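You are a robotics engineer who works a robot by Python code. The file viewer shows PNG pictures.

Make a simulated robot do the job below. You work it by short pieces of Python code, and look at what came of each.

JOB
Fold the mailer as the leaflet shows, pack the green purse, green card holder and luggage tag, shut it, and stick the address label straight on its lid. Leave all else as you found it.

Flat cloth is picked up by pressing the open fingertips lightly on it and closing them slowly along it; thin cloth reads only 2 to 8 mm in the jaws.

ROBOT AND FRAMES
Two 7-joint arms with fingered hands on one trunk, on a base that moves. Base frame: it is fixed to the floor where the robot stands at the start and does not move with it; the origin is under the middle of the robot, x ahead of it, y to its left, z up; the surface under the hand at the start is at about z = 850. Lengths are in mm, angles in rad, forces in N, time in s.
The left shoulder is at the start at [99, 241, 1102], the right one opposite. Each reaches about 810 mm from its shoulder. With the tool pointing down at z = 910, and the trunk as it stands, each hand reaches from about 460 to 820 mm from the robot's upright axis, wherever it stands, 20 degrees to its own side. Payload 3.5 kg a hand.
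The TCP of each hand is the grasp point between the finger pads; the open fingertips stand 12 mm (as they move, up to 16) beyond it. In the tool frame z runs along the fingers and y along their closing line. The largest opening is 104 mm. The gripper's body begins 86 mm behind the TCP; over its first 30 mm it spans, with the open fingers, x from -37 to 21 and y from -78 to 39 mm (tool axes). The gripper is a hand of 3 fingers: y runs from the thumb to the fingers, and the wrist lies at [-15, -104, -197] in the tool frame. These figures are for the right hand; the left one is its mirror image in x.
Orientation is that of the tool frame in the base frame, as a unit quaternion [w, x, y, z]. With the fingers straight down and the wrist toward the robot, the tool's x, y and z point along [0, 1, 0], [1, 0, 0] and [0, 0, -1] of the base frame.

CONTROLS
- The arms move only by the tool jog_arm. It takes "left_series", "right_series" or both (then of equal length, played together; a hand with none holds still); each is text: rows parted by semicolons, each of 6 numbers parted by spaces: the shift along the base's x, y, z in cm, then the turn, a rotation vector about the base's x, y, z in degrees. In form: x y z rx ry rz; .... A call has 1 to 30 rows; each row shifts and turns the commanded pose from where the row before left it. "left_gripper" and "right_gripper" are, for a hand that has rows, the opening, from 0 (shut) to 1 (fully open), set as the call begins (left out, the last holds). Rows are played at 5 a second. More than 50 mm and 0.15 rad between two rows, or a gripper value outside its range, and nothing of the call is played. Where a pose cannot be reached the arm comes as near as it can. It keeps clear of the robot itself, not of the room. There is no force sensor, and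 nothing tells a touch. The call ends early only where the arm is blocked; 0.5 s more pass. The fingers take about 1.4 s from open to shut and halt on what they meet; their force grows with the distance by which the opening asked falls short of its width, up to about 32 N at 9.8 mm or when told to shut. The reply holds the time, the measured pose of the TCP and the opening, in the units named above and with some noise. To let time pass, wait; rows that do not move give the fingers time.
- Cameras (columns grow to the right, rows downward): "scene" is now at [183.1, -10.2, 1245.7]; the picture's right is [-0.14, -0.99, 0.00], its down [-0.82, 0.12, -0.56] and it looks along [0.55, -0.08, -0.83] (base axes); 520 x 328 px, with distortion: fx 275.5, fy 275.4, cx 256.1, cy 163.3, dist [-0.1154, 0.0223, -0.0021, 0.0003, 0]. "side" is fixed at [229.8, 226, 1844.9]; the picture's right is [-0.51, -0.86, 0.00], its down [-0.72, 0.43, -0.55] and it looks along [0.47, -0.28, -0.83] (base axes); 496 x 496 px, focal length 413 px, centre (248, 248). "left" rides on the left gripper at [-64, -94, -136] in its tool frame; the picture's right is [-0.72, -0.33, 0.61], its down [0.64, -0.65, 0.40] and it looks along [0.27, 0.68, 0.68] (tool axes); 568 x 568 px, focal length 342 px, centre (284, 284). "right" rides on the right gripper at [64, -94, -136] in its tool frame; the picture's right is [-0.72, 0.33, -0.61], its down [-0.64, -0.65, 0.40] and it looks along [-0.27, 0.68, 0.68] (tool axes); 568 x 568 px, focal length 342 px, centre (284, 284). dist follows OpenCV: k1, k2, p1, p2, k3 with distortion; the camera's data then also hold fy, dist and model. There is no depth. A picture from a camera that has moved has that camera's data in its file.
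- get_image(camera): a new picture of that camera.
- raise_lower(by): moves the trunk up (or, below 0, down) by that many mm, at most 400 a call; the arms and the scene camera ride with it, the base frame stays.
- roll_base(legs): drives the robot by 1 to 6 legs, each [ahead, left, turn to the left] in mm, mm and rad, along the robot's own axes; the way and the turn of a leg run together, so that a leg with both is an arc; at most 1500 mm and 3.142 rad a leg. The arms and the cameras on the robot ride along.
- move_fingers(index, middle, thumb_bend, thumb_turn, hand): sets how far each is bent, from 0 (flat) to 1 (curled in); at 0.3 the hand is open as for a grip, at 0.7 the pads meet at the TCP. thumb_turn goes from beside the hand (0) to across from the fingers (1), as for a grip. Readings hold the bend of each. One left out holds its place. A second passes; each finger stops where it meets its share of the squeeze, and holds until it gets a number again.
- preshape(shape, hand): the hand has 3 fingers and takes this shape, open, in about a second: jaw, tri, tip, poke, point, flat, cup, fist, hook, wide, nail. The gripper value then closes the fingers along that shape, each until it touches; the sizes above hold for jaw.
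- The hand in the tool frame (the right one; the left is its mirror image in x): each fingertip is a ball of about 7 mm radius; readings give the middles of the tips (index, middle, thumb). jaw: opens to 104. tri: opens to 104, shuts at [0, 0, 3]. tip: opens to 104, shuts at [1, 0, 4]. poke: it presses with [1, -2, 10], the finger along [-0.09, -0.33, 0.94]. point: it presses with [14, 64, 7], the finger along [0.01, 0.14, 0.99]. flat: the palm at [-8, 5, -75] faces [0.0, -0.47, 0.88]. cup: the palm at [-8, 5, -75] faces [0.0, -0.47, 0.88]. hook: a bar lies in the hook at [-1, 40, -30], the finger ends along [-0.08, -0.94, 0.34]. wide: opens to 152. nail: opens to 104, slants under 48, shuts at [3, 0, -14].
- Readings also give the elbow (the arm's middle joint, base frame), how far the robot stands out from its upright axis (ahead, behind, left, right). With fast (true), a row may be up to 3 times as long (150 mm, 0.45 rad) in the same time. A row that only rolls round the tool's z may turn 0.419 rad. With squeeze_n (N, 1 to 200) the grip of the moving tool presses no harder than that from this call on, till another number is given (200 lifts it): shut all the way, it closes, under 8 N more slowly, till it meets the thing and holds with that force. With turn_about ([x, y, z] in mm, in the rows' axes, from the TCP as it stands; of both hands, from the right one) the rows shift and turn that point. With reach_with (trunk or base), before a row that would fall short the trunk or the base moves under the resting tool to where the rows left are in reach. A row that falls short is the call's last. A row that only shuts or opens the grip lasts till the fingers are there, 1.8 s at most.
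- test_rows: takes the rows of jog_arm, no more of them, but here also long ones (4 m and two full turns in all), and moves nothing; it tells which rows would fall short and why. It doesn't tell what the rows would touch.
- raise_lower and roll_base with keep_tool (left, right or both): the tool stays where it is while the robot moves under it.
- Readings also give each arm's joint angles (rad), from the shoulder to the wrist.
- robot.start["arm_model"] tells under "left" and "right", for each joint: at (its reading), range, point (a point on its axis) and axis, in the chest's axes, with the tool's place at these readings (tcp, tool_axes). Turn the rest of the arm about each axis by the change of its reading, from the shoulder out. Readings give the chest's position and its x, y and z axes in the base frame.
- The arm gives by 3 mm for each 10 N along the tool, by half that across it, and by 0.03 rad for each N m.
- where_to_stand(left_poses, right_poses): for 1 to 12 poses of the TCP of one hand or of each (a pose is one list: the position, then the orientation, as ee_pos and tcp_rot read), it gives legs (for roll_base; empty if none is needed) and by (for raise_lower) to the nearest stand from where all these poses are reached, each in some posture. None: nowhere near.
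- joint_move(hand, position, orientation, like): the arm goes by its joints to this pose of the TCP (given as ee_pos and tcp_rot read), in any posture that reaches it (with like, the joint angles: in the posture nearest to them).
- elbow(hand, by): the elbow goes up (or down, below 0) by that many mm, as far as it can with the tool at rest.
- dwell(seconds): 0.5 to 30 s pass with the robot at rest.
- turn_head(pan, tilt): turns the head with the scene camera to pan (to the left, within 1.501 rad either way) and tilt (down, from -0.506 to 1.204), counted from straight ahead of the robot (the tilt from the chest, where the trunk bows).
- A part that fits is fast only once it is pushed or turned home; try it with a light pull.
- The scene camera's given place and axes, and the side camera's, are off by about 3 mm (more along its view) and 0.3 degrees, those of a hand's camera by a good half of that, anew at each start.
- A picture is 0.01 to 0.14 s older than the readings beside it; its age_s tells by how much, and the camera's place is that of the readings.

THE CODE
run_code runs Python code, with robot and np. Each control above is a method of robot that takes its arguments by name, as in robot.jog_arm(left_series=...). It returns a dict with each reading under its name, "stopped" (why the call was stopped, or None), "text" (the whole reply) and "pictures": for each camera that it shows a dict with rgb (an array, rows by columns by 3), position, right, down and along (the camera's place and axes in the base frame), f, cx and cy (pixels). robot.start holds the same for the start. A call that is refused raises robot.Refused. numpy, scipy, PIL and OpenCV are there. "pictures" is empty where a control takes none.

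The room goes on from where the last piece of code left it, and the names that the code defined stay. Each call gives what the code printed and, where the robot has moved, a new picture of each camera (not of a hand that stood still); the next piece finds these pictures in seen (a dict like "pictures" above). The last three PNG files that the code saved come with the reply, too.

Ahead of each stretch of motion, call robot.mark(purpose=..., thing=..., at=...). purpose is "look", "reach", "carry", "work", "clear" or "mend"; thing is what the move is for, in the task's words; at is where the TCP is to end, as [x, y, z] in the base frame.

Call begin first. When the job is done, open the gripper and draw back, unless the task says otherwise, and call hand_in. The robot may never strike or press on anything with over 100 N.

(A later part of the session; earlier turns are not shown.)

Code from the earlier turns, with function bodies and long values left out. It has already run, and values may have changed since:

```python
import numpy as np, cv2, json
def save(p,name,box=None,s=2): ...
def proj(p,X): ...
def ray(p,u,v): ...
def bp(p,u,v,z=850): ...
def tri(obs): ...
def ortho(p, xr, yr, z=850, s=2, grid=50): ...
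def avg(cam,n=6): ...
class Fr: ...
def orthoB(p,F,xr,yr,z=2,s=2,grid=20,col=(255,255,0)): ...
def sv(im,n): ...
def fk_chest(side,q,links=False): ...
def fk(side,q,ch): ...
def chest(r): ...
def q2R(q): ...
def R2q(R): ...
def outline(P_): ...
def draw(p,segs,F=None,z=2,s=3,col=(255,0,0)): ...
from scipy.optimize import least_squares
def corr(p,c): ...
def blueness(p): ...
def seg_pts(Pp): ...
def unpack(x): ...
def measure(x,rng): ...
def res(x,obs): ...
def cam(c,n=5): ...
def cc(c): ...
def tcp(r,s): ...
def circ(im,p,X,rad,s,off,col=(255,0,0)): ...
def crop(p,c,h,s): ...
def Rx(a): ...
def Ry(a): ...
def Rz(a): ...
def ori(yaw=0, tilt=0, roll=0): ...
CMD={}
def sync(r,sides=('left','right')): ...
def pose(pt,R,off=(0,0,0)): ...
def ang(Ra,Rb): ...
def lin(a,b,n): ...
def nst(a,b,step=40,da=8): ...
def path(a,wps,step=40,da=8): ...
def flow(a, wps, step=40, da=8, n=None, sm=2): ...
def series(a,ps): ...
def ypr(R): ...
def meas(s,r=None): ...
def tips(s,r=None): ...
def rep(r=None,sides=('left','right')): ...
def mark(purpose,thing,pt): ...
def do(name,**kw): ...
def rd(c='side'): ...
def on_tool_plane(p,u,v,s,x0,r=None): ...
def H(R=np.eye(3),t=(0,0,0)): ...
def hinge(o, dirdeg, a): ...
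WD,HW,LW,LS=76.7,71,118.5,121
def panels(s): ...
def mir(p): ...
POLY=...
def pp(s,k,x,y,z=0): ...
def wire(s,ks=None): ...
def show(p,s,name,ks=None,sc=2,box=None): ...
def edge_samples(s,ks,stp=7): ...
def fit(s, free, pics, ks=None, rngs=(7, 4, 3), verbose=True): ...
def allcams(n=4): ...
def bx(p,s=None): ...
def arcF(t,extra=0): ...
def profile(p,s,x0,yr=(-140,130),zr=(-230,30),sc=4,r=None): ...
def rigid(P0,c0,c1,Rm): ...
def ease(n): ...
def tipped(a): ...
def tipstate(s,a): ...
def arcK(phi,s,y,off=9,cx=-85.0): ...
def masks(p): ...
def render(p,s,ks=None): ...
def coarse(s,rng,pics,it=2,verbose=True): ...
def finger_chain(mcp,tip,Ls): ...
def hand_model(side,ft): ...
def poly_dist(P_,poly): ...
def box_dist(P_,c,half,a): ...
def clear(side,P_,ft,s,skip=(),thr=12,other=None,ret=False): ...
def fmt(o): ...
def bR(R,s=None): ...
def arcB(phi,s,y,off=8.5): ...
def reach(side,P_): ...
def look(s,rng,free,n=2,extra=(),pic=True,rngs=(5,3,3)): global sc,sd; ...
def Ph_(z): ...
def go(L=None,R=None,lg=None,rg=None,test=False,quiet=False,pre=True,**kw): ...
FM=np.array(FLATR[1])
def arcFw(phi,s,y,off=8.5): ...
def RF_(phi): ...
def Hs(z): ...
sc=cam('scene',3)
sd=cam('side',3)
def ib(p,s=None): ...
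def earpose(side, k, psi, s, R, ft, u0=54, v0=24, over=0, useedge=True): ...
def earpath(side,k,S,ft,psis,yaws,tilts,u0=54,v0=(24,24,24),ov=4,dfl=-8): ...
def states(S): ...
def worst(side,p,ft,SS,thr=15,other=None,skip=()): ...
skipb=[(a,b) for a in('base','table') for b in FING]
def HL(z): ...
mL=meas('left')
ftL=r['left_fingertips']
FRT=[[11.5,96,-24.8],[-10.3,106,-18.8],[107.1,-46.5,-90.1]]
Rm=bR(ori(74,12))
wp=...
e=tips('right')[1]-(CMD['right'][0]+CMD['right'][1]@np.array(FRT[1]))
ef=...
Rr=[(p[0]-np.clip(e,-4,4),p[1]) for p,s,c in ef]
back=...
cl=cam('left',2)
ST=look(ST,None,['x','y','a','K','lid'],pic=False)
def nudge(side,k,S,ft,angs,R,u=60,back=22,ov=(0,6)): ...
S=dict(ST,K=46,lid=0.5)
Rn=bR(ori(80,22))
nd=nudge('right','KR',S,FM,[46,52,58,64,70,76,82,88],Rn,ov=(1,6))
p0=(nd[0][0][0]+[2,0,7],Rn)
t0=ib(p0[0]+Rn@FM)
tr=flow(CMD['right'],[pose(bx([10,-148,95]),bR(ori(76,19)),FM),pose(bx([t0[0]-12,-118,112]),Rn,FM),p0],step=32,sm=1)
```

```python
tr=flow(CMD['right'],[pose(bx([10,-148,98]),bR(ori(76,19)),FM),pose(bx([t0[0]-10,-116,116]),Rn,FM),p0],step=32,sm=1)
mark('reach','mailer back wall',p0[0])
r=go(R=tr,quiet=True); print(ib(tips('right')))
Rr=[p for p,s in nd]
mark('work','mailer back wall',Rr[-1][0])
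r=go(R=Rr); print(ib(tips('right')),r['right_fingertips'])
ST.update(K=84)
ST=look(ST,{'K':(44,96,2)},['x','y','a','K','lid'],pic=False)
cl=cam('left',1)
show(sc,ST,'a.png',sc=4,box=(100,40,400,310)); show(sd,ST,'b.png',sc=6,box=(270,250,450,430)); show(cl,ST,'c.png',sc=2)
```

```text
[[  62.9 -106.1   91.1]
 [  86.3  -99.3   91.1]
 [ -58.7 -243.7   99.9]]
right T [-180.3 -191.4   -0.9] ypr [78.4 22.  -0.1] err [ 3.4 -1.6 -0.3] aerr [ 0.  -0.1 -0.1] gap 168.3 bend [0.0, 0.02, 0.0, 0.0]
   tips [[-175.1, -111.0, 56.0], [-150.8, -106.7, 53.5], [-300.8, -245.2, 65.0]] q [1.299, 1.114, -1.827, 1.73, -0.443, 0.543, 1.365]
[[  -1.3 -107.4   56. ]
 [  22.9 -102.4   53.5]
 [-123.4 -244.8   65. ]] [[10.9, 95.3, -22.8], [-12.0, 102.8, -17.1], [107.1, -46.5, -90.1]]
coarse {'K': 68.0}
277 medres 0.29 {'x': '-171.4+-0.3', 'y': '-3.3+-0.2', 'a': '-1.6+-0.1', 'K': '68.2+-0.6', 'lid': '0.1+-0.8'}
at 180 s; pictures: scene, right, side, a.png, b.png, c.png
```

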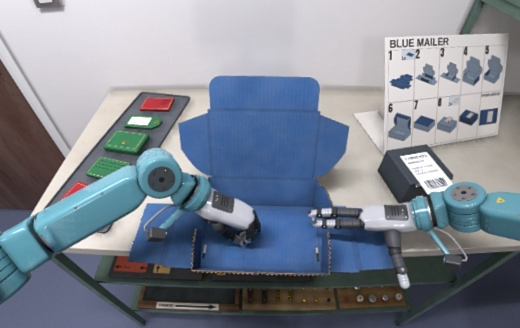

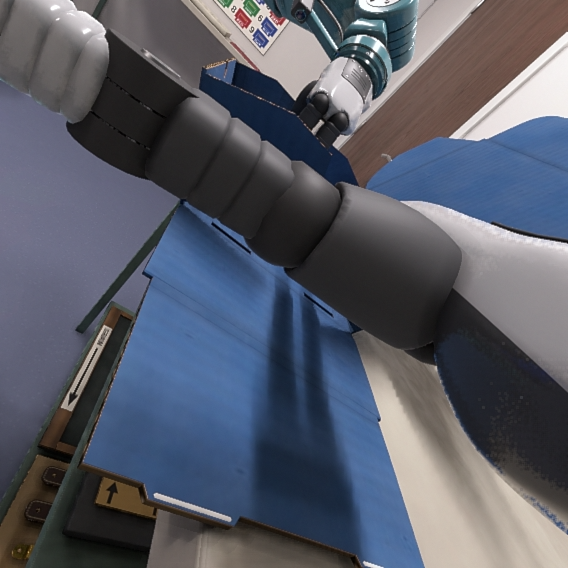

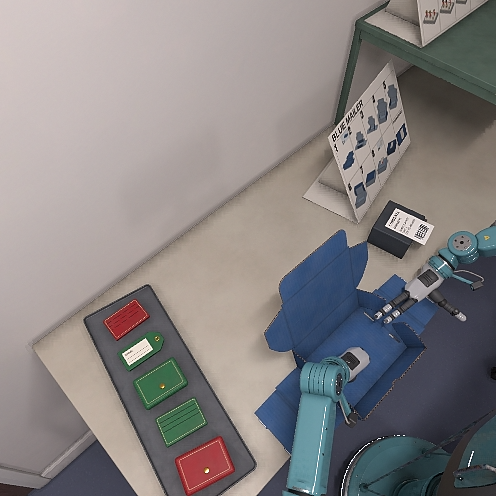

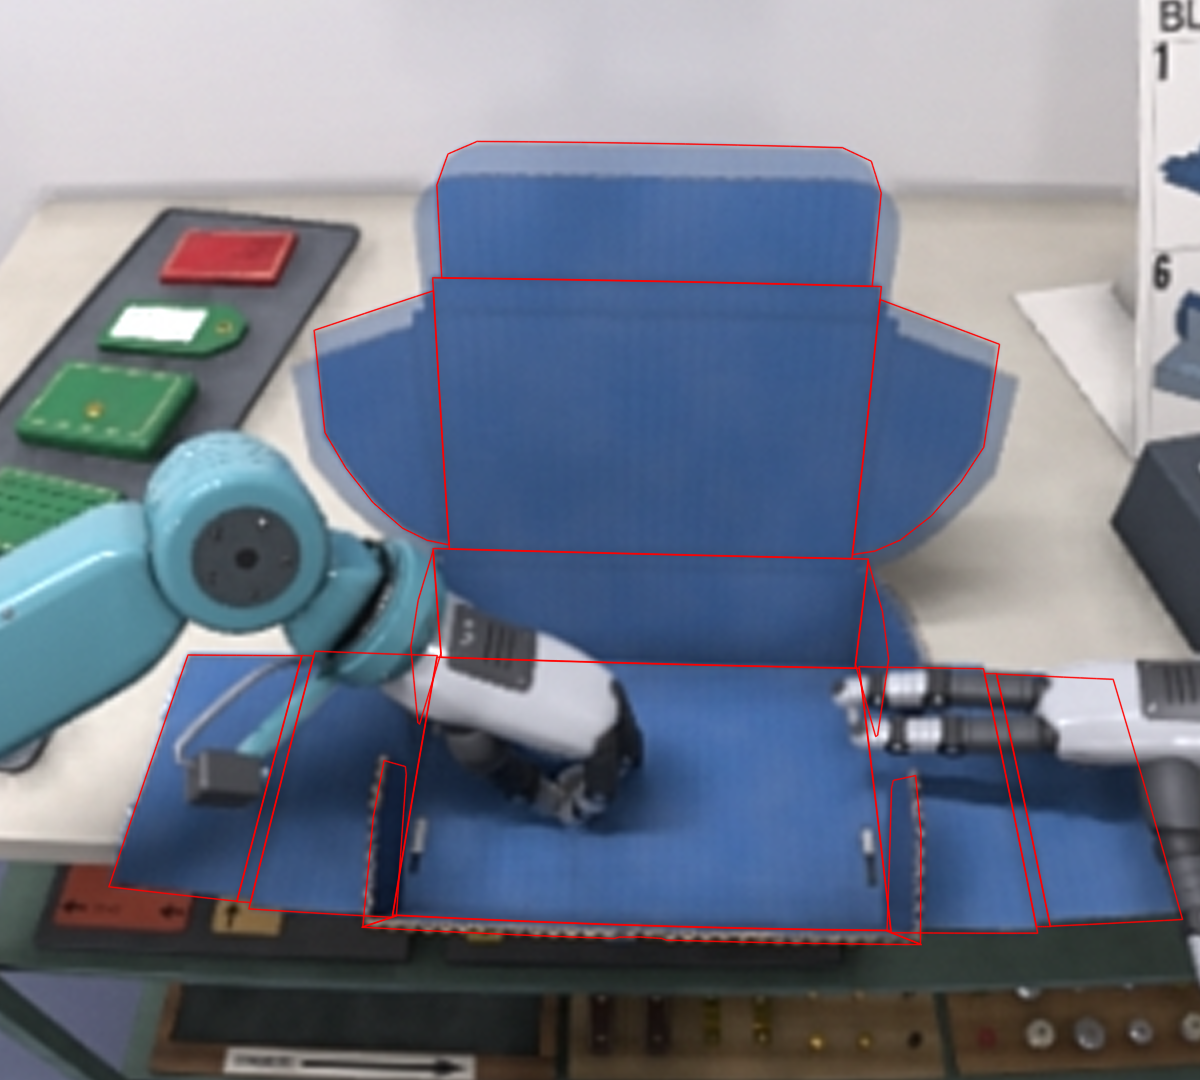

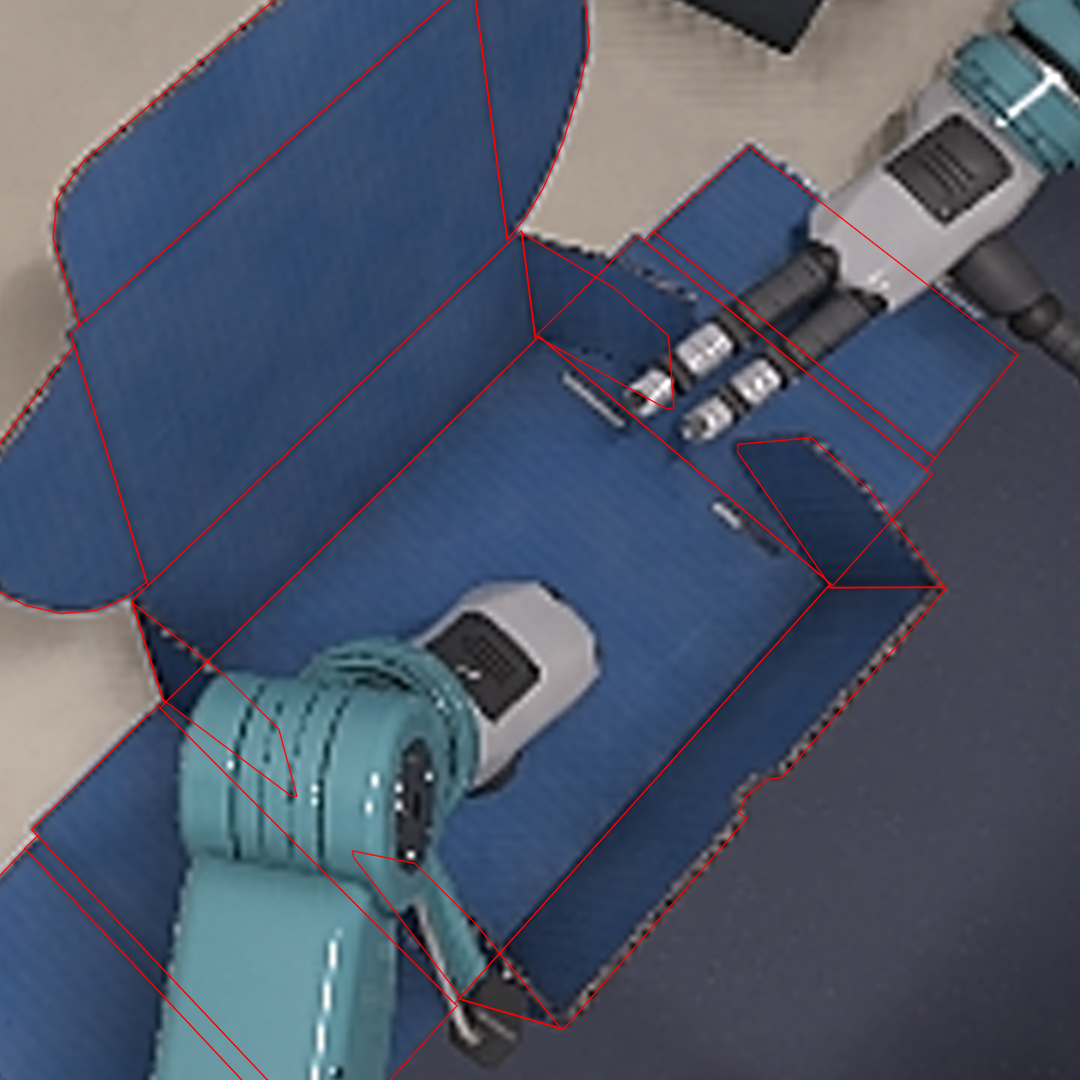

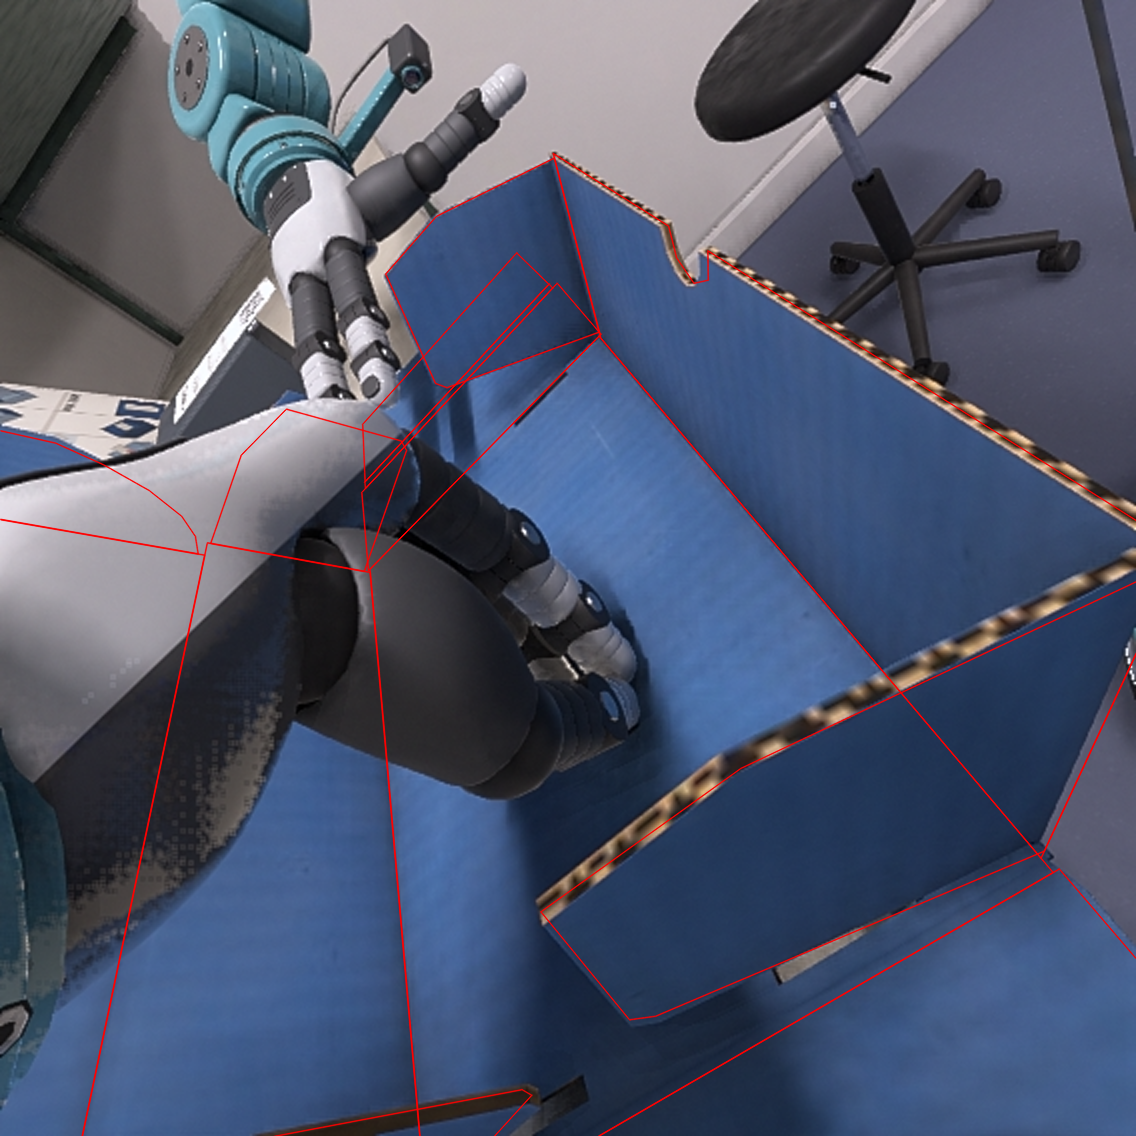

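```python
ST.update(KR=69,K=68,F=64,FR=87,FL=90,KL=90)
from scipy.optimize import fsolve
def wing2d(b,a1,a2):
    # (d, z): d = distance inward from the wing's hinge
    u=lambda t:np.array([-np.cos(np.radians(t)),np.sin(np.radians(t))])
    h0=np.array([0,1.2]); h1=h0+72*u(b); h2=h1+7*u(b+a1); e=u(b+a1+a2); n=u(b+a1+a2+90)
    return h0,h1,h2,e,n
def tip2d(b,a,r,off=8.3):
    h0,h1,h2,e,n=wing2d(b,a/2,a/2); return h2+r*e-off*n
def equil(tip,f,x0=(60,20,50)):
    def res(x):
        b,a,r=x; h0,h1,h2,e,n=wing2d(b,a/2,a/2); c=h2+r*e
        mo=(c-h0)@e; ms=(c-(h1+h2)/2)@e
        at=max(0,2*((f+b)*ms/mo-f))
        return [*(tip2d(b,a,r)-tip),(a-at)*0.5]
    return least_squares(res,x0).x
for tip in([-122,15],[-112,45],[-95,75],[-72,100],[-45,116],[-20,122],[0,120],[25,113]):
    print(tip,[equil(np.array(tip,float),f).round(0).tolist() for f in(8,25,60)])
for a,r,zt in((30,42,60),(45,40,58),(68,40,56),(90,40,55),(120,40,54),(150,39,50),(180,36,45)):
    t=tip2d(90,a,r); th=np.array([-8.7,zt]); v=t-th; print(a,t,round(np.linalg.norm(v),1),round(np.degrees(np.arctan2(v[1],v[0])),1))
```

```text
[-122, 15] [[10.0, -0.0, 43.0], [10.0, 0.0, 43.0], [10.0, -0.0, 43.0]]
[-112, 45] [[23.0, 7.0, 41.0], [25.0, -0.0, 41.0], [25.0, 0.0, 41.0]]
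[-95, 75] [[35.0, 17.0, 41.0], [42.0, 0.0, 41.0], [42.0, 0.0, 41.0]]
[-72, 100] [[46.0, 29.0, 44.0], [54.0, 10.0, 42.0], [58.0, 0.0, 43.0]]
[-45, 116] [[54.0, 45.0, 49.0], [64.0, 22.0, 44.0], [72.0, -0.0, 44.0]]
[-20, 122] [[54.0, 66.0, 59.0], [71.0, 33.0, 45.0], [84.0, -0.0, 43.0]]
[0, 120] [[47.0, 89.0, 76.0], [77.0, 43.0, 43.0], [94.0, -0.0, 40.0]]
[25, 113] [[89.0, 51.0, 34.0], [90.0, 46.0, 38.0], [107.0, -0.0, 35.0]]
30 [ 15.6 120.5] 65.2 68.1
45 [ 25.1 113.8] 65.3 58.8
68 [ 37.9 101.7] 65.3 44.4
90 [44.9 86.4] 62.2 30.4
120 [44.9 63.9] 54.5 10.5
150 [33.4 45.4] 42.4 -6.2
180 [15.3 37.2] 25.2 -18.0
at 180 s; pictures: none, as the robot has not moved
```

```python
def jawft(side,g):
    h=7.3+52*g; z=4+3*np.sin(np.pi*g); sg=1 if side=='right' else -1
    return [[6*sg,h,z-0.5],[-11*sg,h,z],[0,-h-1,z-1.5]]
def wingstate(S,side,b,a):
    k='R' if side=='right' else 'L'; return dict(S,**{'o'+k:b,'s'+k:a/2,'i'+k:a/2})
def solve2(tip,th,f,x0=(40,10,40)):
    b,a,r=equil(tip,f,x0)
    bt=np.degrees(np.arctan2(th[1]-1.2,-th[0])+np.arcsin(min(1,8.7/np.hypot(th[0],th[1]-1.2))))
    if th[1]>5 and np.hypot(*th)<85 and (bt>b or r>66):
        so=least_squares(lambda x:tip2d(bt,x[0],x[1])-tip,[max(a,10),40]).x; return bt,so[0],so[1],'T'
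    return b,a,r,''
G=0.47; ftJ=jawft('right',G); MJ=np.array(ftJ[1])
way=[(-47,-125,-22,55,66),(-47,-125,-8,55,66),(-47,-120,15,55,66),(-47,-108,43,56,66),(-45,-90,70,59,66),(-36,-68,90,63,66),(-24,-44,103,68,66),(-14,-20,109,72,66),(-8,0,112,75,65),(-5,15,113,76,62),(-4,27,112,77,58)]
def wpose(side,w,off):
    sg=1 if side=='right' else -1
    return pose(bx([w[0],sg*(-LS+w[1]),w[2]]),bR(ori(sg*w[3],w[4])),off)
lift=[wpose('right',w,MJ) for w in way]
for w,p in zip(way,lift):
    th=ib(p[0]+p[1]@np.array(ftJ[2])); t2=np.array([th[1]+LS,th[2]])
    so=[solve2(np.array(w[1:3],float),t2,f) for f in(8,25,60)] if w[2]>0 else [(0,0,0,'')]*3
    s=wingstate(ST,'right',*so[1][:2])
    print(w[1:3],'th',th,[(round(a),round(b),round(c),d) for a,b,c,d in so],fmt(clear('right',p,ftJ,s,thr=14,other=(mL,ftL))))
pre=wpose('right',(-78,-172,-24,55,66),MJ)
print(reach('right',[pre]+lift))
```

```text
(-125, -22) th [ -71.8 -262.3  -80.3] [(0, 0, 0, ''), (0, 0, 0, ''), (0, 0, 0, '')] iR/middle:-7.6 iR/midtip:-1.5 iR/index:-0.9 iR/idxtip:5.2 table/midtip:6.9 table/middle:11.1
(-125, -8) th [ -71.8 -262.3  -66.3] [(0, 0, 0, ''), (0, 0, 0, ''), (0, 0, 0, '')] iR/index:-8.2 iR/idxtip:-8.2 iR/midtip:-7.2 iR/middle:-1.5 table/midtip:6.9 table/middle:12.8
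(-120, 15) th [ -71.8 -257.3  -43.3] [(11, 0, 42, ''), (11, 0, 42, ''), (11, 0, 42, '')] iR/index:-7.5 iR/idxtip:-7.5 iR/midtip:-7.3 iR/middle:-2.0 table/midtip:13.4
(-108, 43) th [ -71.6 -245.7  -15.3] [(23, 6, 36, ''), (25, 0, 37, ''), (25, 0, 37, '')] iR/index:-8.4 iR/idxtip:-8.4 iR/midtip:-5.9 iR/middle:-4.9
(-90, 70) th [ -68.6 -229.    11.7] [(37, 14, 33, ''), (42, 0, 34, ''), (42, 0, 34, '')] iR/middle:-8.8 iR/midtip:-7.9 iR/index:-6.0 iR/idxtip:-6.0
(-68, 90) th [ -58.3 -208.6   31.7] [(49, 23, 32, ''), (56, 2, 32, ''), (57, 0, 33, '')] iR/idxtip:-6.0 iR/middle:-2.8 iR/midtip:-2.8 iR/index:-2.2
(-44, 103) th [ -44.5 -186.5   44.7] [(60, 33, 32, ''), (68, 9, 31, ''), (71, 0, 32, '')] iR/idxtip:-5.5 iR/midtip:0.3 iR/index:2.9 iR/middle:3.2
(-20, 109) th [ -33.  -163.8   50.7] [(68, 47, 34, ''), (79, 15, 30, ''), (84, 0, 30, '')] iR/idxtip:-4.5 iR/midtip:0.3 iR/index:7.3 iR/middle:8.4
(0, 112) th [ -26.  -145.8   54.2] [(74, 57, 37, ''), (87, 24, 31, ''), (94, 0, 31, '')] iR/idxtip:-3.3 iR/midtip:0.3 iR/index:10.5 iR/middle:12.4 oR/thtip:13.0
(15, 113) th [ -23.3 -134.    56.8] [(86, 46, 37, 'T'), (87, 41, 36, ''), (102, 0, 33, '')] iR/idxtip:-2.4 iR/midtip:0.3 oR/thtip:2.0 FR/thtip:3.3 sR/thtip:10.6 iR/index:12.2
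(27, 112) th [ -22.7 -126.1   58.1] [(94, 40, 37, 'T'), (94, 40, 37, 'T'), (108, 0, 35, '')] FR/thtip:-4.3 iR/idxtip:-2.0 oR/thtip:0.2 iR/midtip:0.3 sR/thtip:9.3 iR/index:12.7
every row is in reach
at 180 s; pictures: scene, side
```

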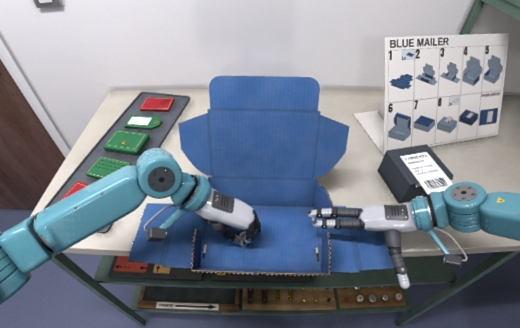

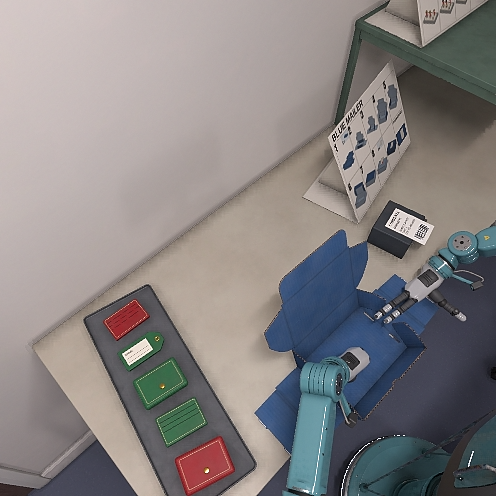

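```python
Rm=bR(ori(62,42))
midp=pose(bx([-92,-282,48]),Rm,FM)
tr=flow(CMD['right'],[pose(bx([8,-165,62]),bR(ori(78,24)),FM),pose(bx([-45,-225,62]),bR(ori(70,32)),FM),midp],step=40,sm=1)
for p in tr: print(ib(p[0]+p[1]@FM),fmt(clear('right',p,FRT,ST,thr=18,other=(mL,ftL))))
for g in(1,0.47): print(g,fmt(clear('right',midp,jawft('right',g),ST,thr=30)))
mark('reach','mailer right side wall',midp[0])
r=go(R=tr)
r=do('preshape',shape='jaw',hand='right'); rep(r,['right']); print(r['right_fingertips'])
ST=look(ST,{'K':(44,96,2)},['x','y','a','K','lid'],pic=False)
cr=cam('right',1)
show(sc,ST,'a.png',sc=4,box=(100,40,460,328)); show(sd,ST,'b.png',sc=6,box=(270,250,450,430)); show(cr,ST,'c.png',sc=2)
```

```text
[  12.6 -133.8   59.7] KR/midtip:9.2 KR/middle:12.6 FR/idxtip:14.8
[   0.2 -166.1   60.7] 
[ -19.4 -196.    62.2] 
[ -43.2 -223.3   60. ] 
[ -67.4 -252.4   55.4] 
[ -92. -282.   48.] 
1 
0.47 
right T [-310.4 -336.7  -37.9] ypr [60.3 41.9 -0.1] err [ 3.3 -1.8  0.1] aerr [-0.1 -0.  -0.1] gap 168.6 bend [0.0, 0.0, 0.0, 0.0]
   tips [[-294.3, -282.1, 43.9], [-269.5, -285.0, 47.2], [-450.4, -366.0, -2.0]] q [0.623, 1.422, -1.705, 1.543, 0.471, 1.1, 0.283]
right T [-310.1 -336.6  -37.8] ypr [60.3 41.9 -0.1] err [ 3.5 -1.7  0.2] aerr [-0.1 -0.  -0.1] gap 103.9 bend [0.3, 0.29, 0.28, 0.96]
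   tips [[-292.4, -294.0, -0.6], [-278.1, -300.7, -0.8], [-338.8, -372.6, -79.9]] q [0.623, 1.424, -1.705, 1.543, 0.468, 1.098, 0.286]
[[5.6, 58.9, 2.9], [-10.1, 59.7, 3.9], [7.1, -62.0, 0.9]]
coarse {'K': 68.0}
368 medres 0.33 {'x': '-170.9+-0.3', 'y': '-3.5+-0.2', 'a': '-1.5+-0.1', 'K': '68.7+-0.5', 'lid': '-0.7+-0.7'}
at 182 s; pictures: scene, right, side, a.png, b.png, c.png
```

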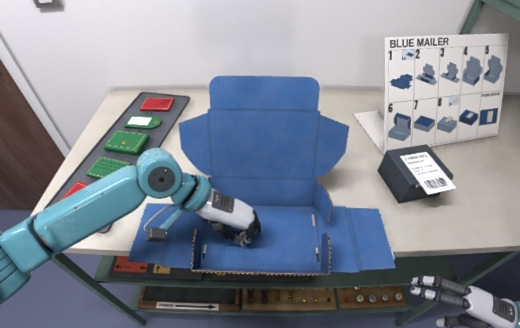

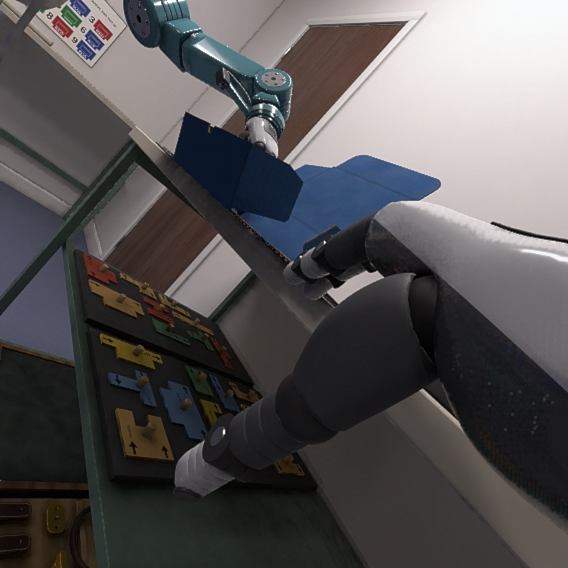

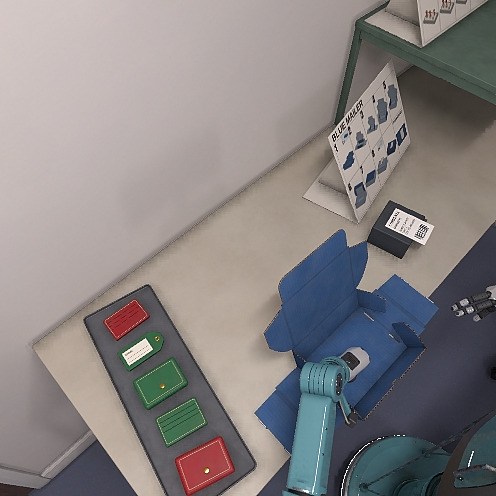

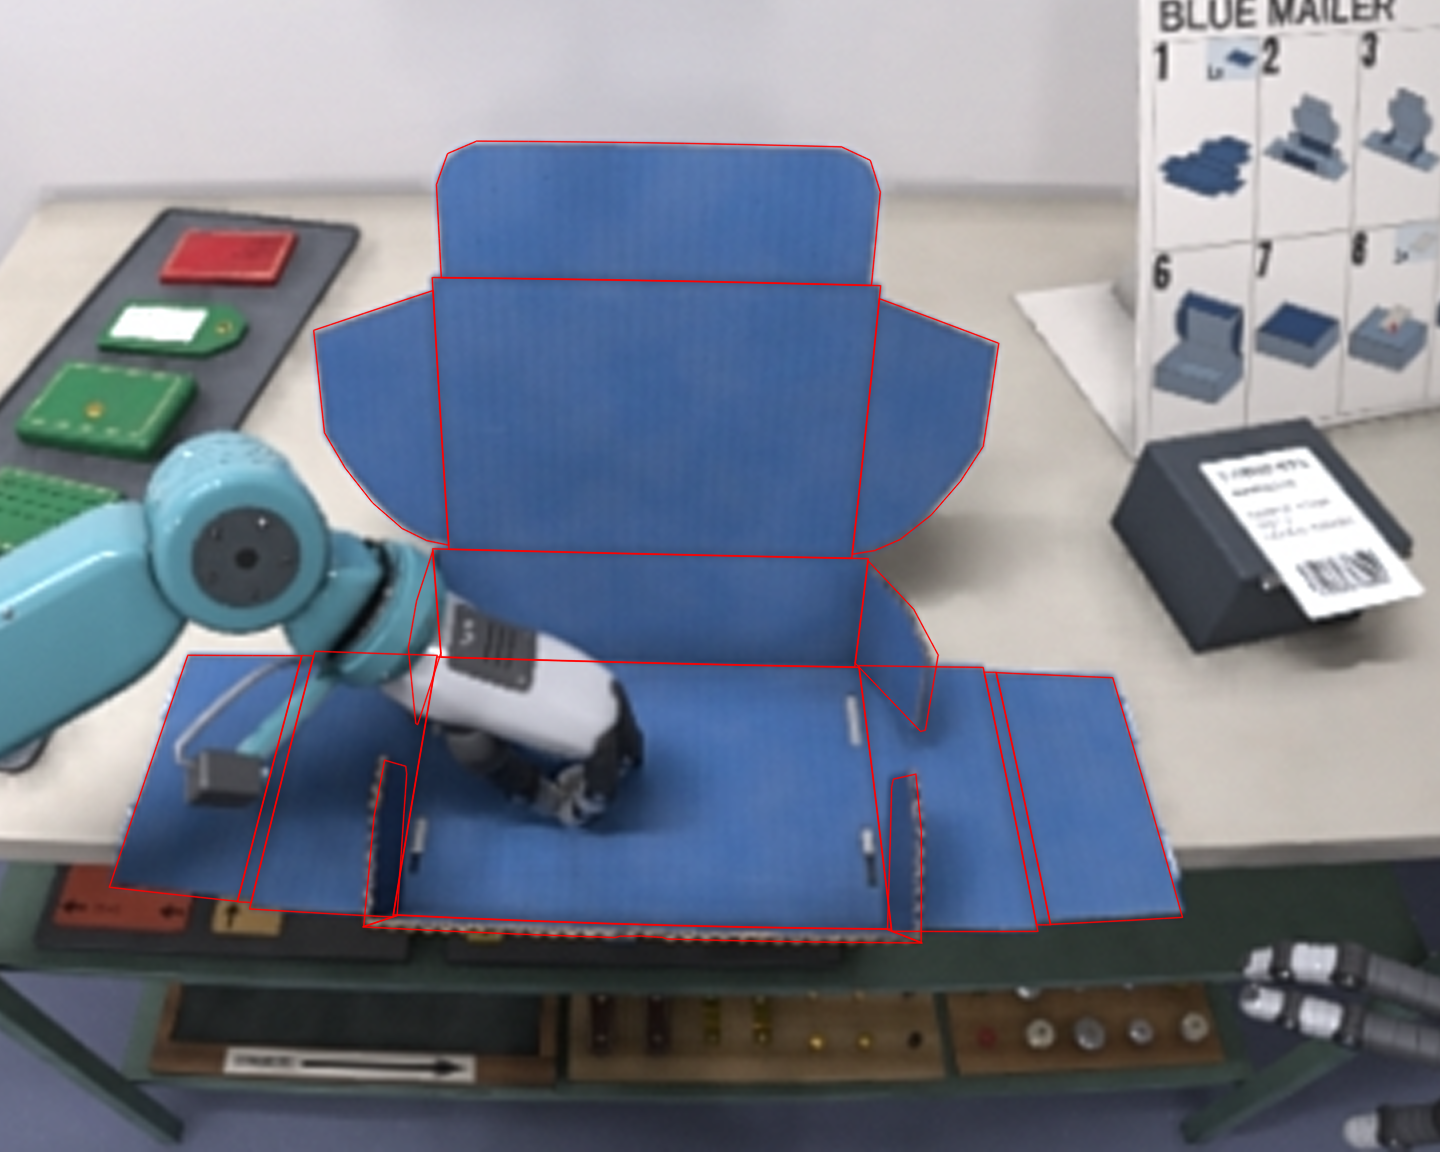

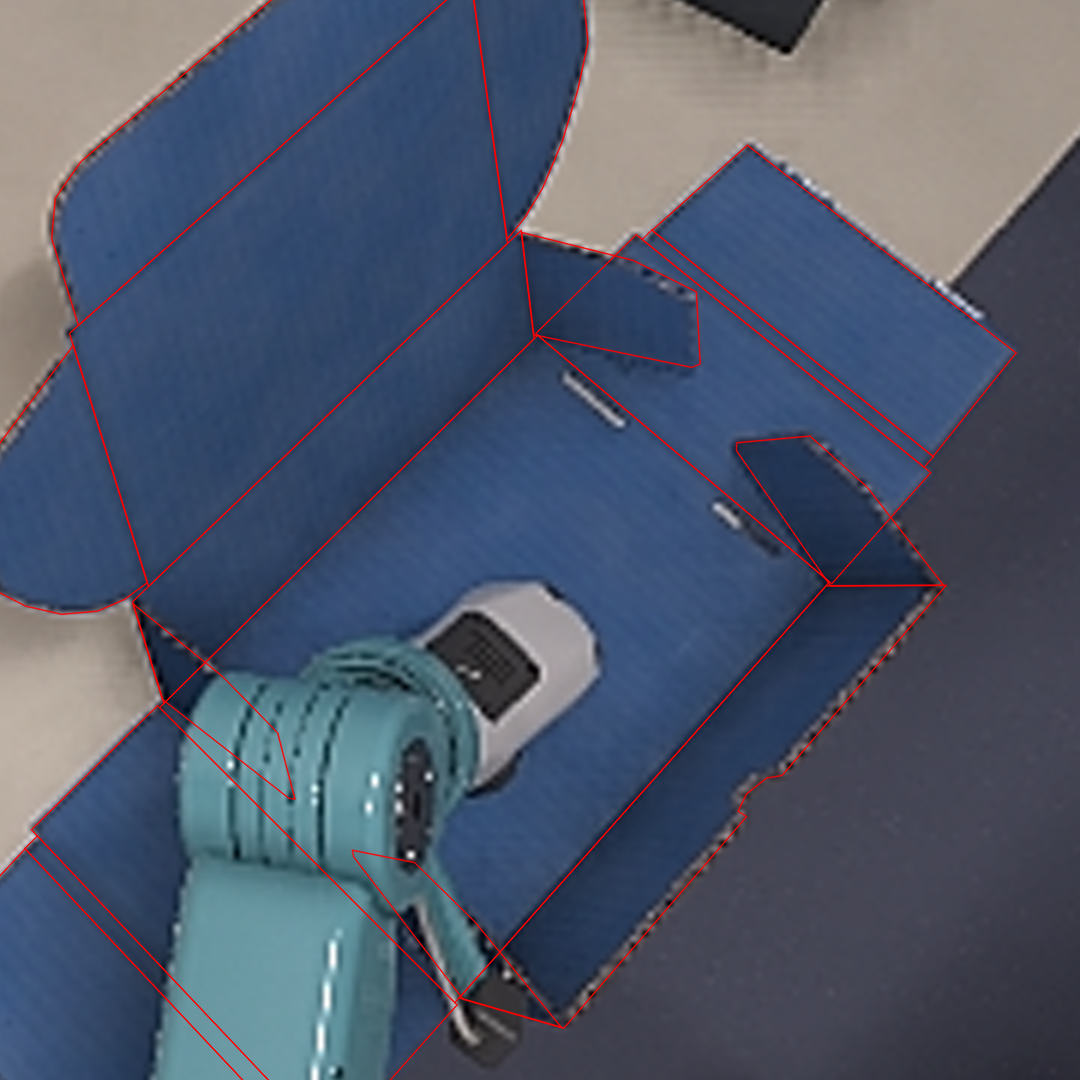

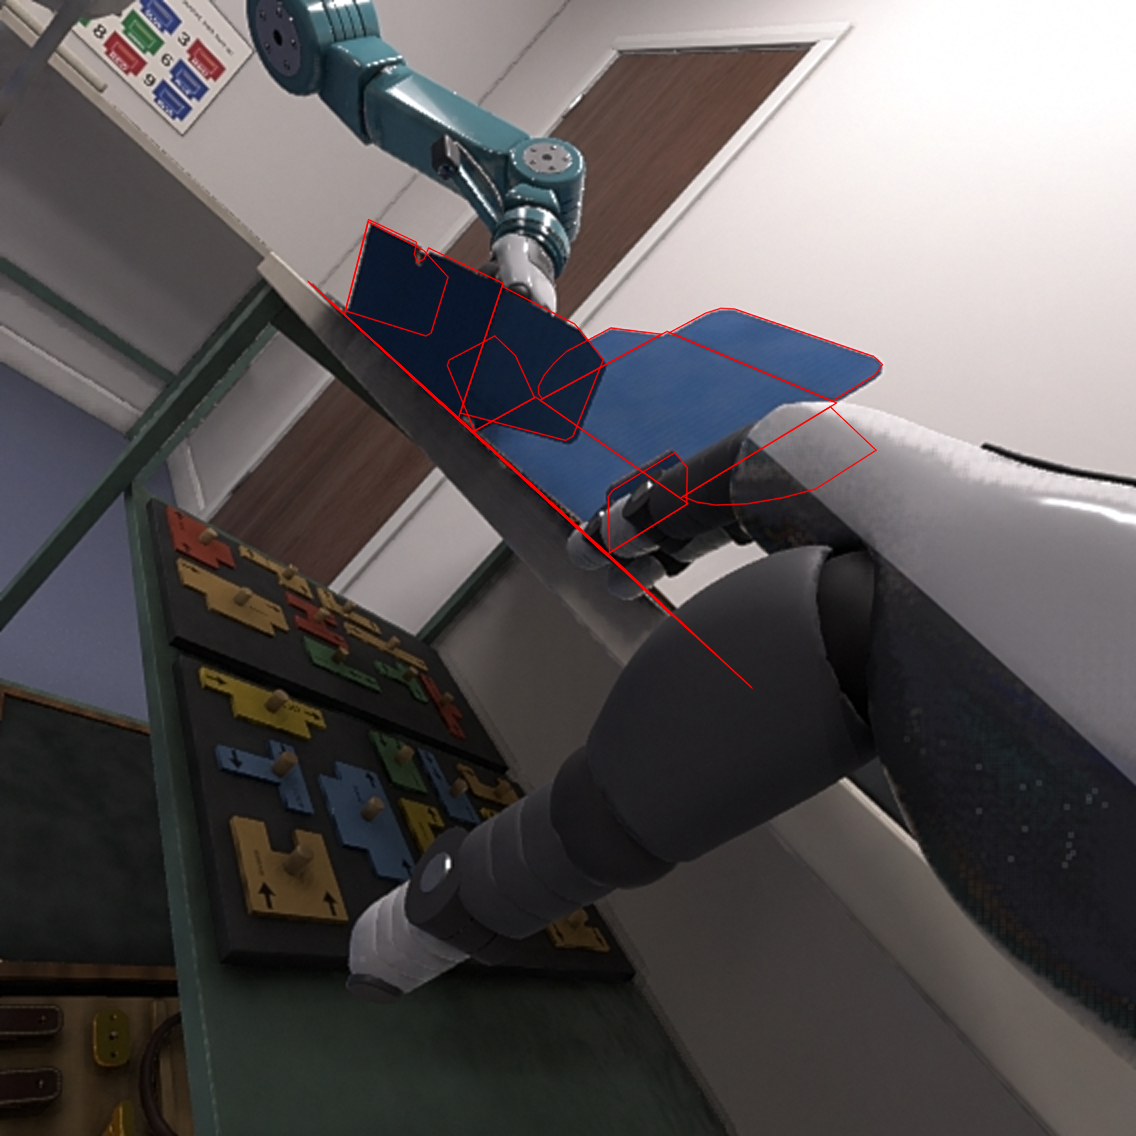

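```python
T,_=meas('right'); CMD['right']=(T.copy(),CMD['right'][1]); ST['KR']=71
way=[(-80,-172,-40,57,58),(-62,-146,-44,55,66),(-48,-126,-38,55,66),(-48,-126,-14,55,66),(-48,-125,13,55,66),(-48,-117,43,56,66),(-46,-101,71,59,66),(-38,-76,92,63,66),(-26,-50,104,68,66),(-16,-24,110,72,66)]
Pw=[wpose('right',w,MJ) for w in way]
app=flow(CMD['right'],Pw[:3],step=24,sm=1)
for p in app: print(ib(p[0]+p[1]@MJ),fmt(clear('right',p,ftJ,ST,thr=14)))
mark('reach','mailer right side wall',app[-1][0])
r=go(R=app,rg=G); print(r['right_fingertips'],ib(tips('right')))
mark('work','mailer right side wall',Pw[-1][0])
r=go(R=Pw[3:]); print(ib(tips('right')))
tp=ib(tips('right')); b,a,rr=equil(np.array([tp[0][1]+LS,tp[0][2]]),20)
ST=wingstate(ST,'right',b,a); ST['KR']=80
sc=cam('scene',2); sd=cam('side',2); cl=cam('left',1); cr=cam('right',1); print(b,a,rr)
show(sc,ST,'a.png',sc=4,box=(160,100,460,328)); show(sd,ST,'b.png',sc=6,box=(290,250,470,430)); sv(np.hstack([show(cl,ST,None,sc=2)[:900,100:1000],show(cr,ST,None,sc=2)[:900,100:1000]]),'c.png')
```

```text
[ -95.1 -306.   -29.6] 
[ -83.2 -294.7  -36.6] 
[ -71.7 -280.7  -41. ] 
[ -60.3 -264.8  -41.2] iR/middle:12.1
[ -48. -247.  -38.] iR/middle:-2.7 table/midtip:10.8 table/middle:11.1 iR/index:12.0
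right T [-246.2 -257.5  -63.6] ypr [53.5 65.8  0.1] err [-0.6  0.6  0.6] aerr [-0.1  0.2 -0. ] gap 47.7 bend [0.52, 0.52, 0.52, 1.0]
   tips [[-241.7, -240.5, -37.9], [-227.4, -251.2, -37.0], [-252.3, -264.7, -93.4]] q [0.541, 0.972, -1.674, 1.161, 0.737, 1.447, 0.145]
[[6.6, 30.1, 4.4], [-11.3, 30.9, 3.9], [0.6, -31.0, 3.6]] [[ -64.7 -238.8  -37.9]
 [ -50.1 -249.1  -37. ]
 [ -74.7 -263.2  -93.4]]
right T [-206.1 -160.5   83.5] ypr [70.7 65.9  0.1] err [ 1.3  2.  -0.3] aerr [-0.1  0.1  0.1] gap 48.1 bend [0.51, 0.51, 0.51, 1.0]
   tips [[-206.0, -142.7, 112.0], [-190.1, -149.0, 110.1], [-210.2, -170.5, 53.0]] q [0.894, 1.15, -1.625, 1.712, 0.506, 1.018, 0.417]
[[ -31.5 -140.1  112. ]
 [ -15.4 -146.   110.1]
 [ -35.  -168.    53. ]]
75.53441678277207 26.949709639716882 33.05150266702892
at 186 s; pictures: scene, right, side, a.png, b.png, c.png
```

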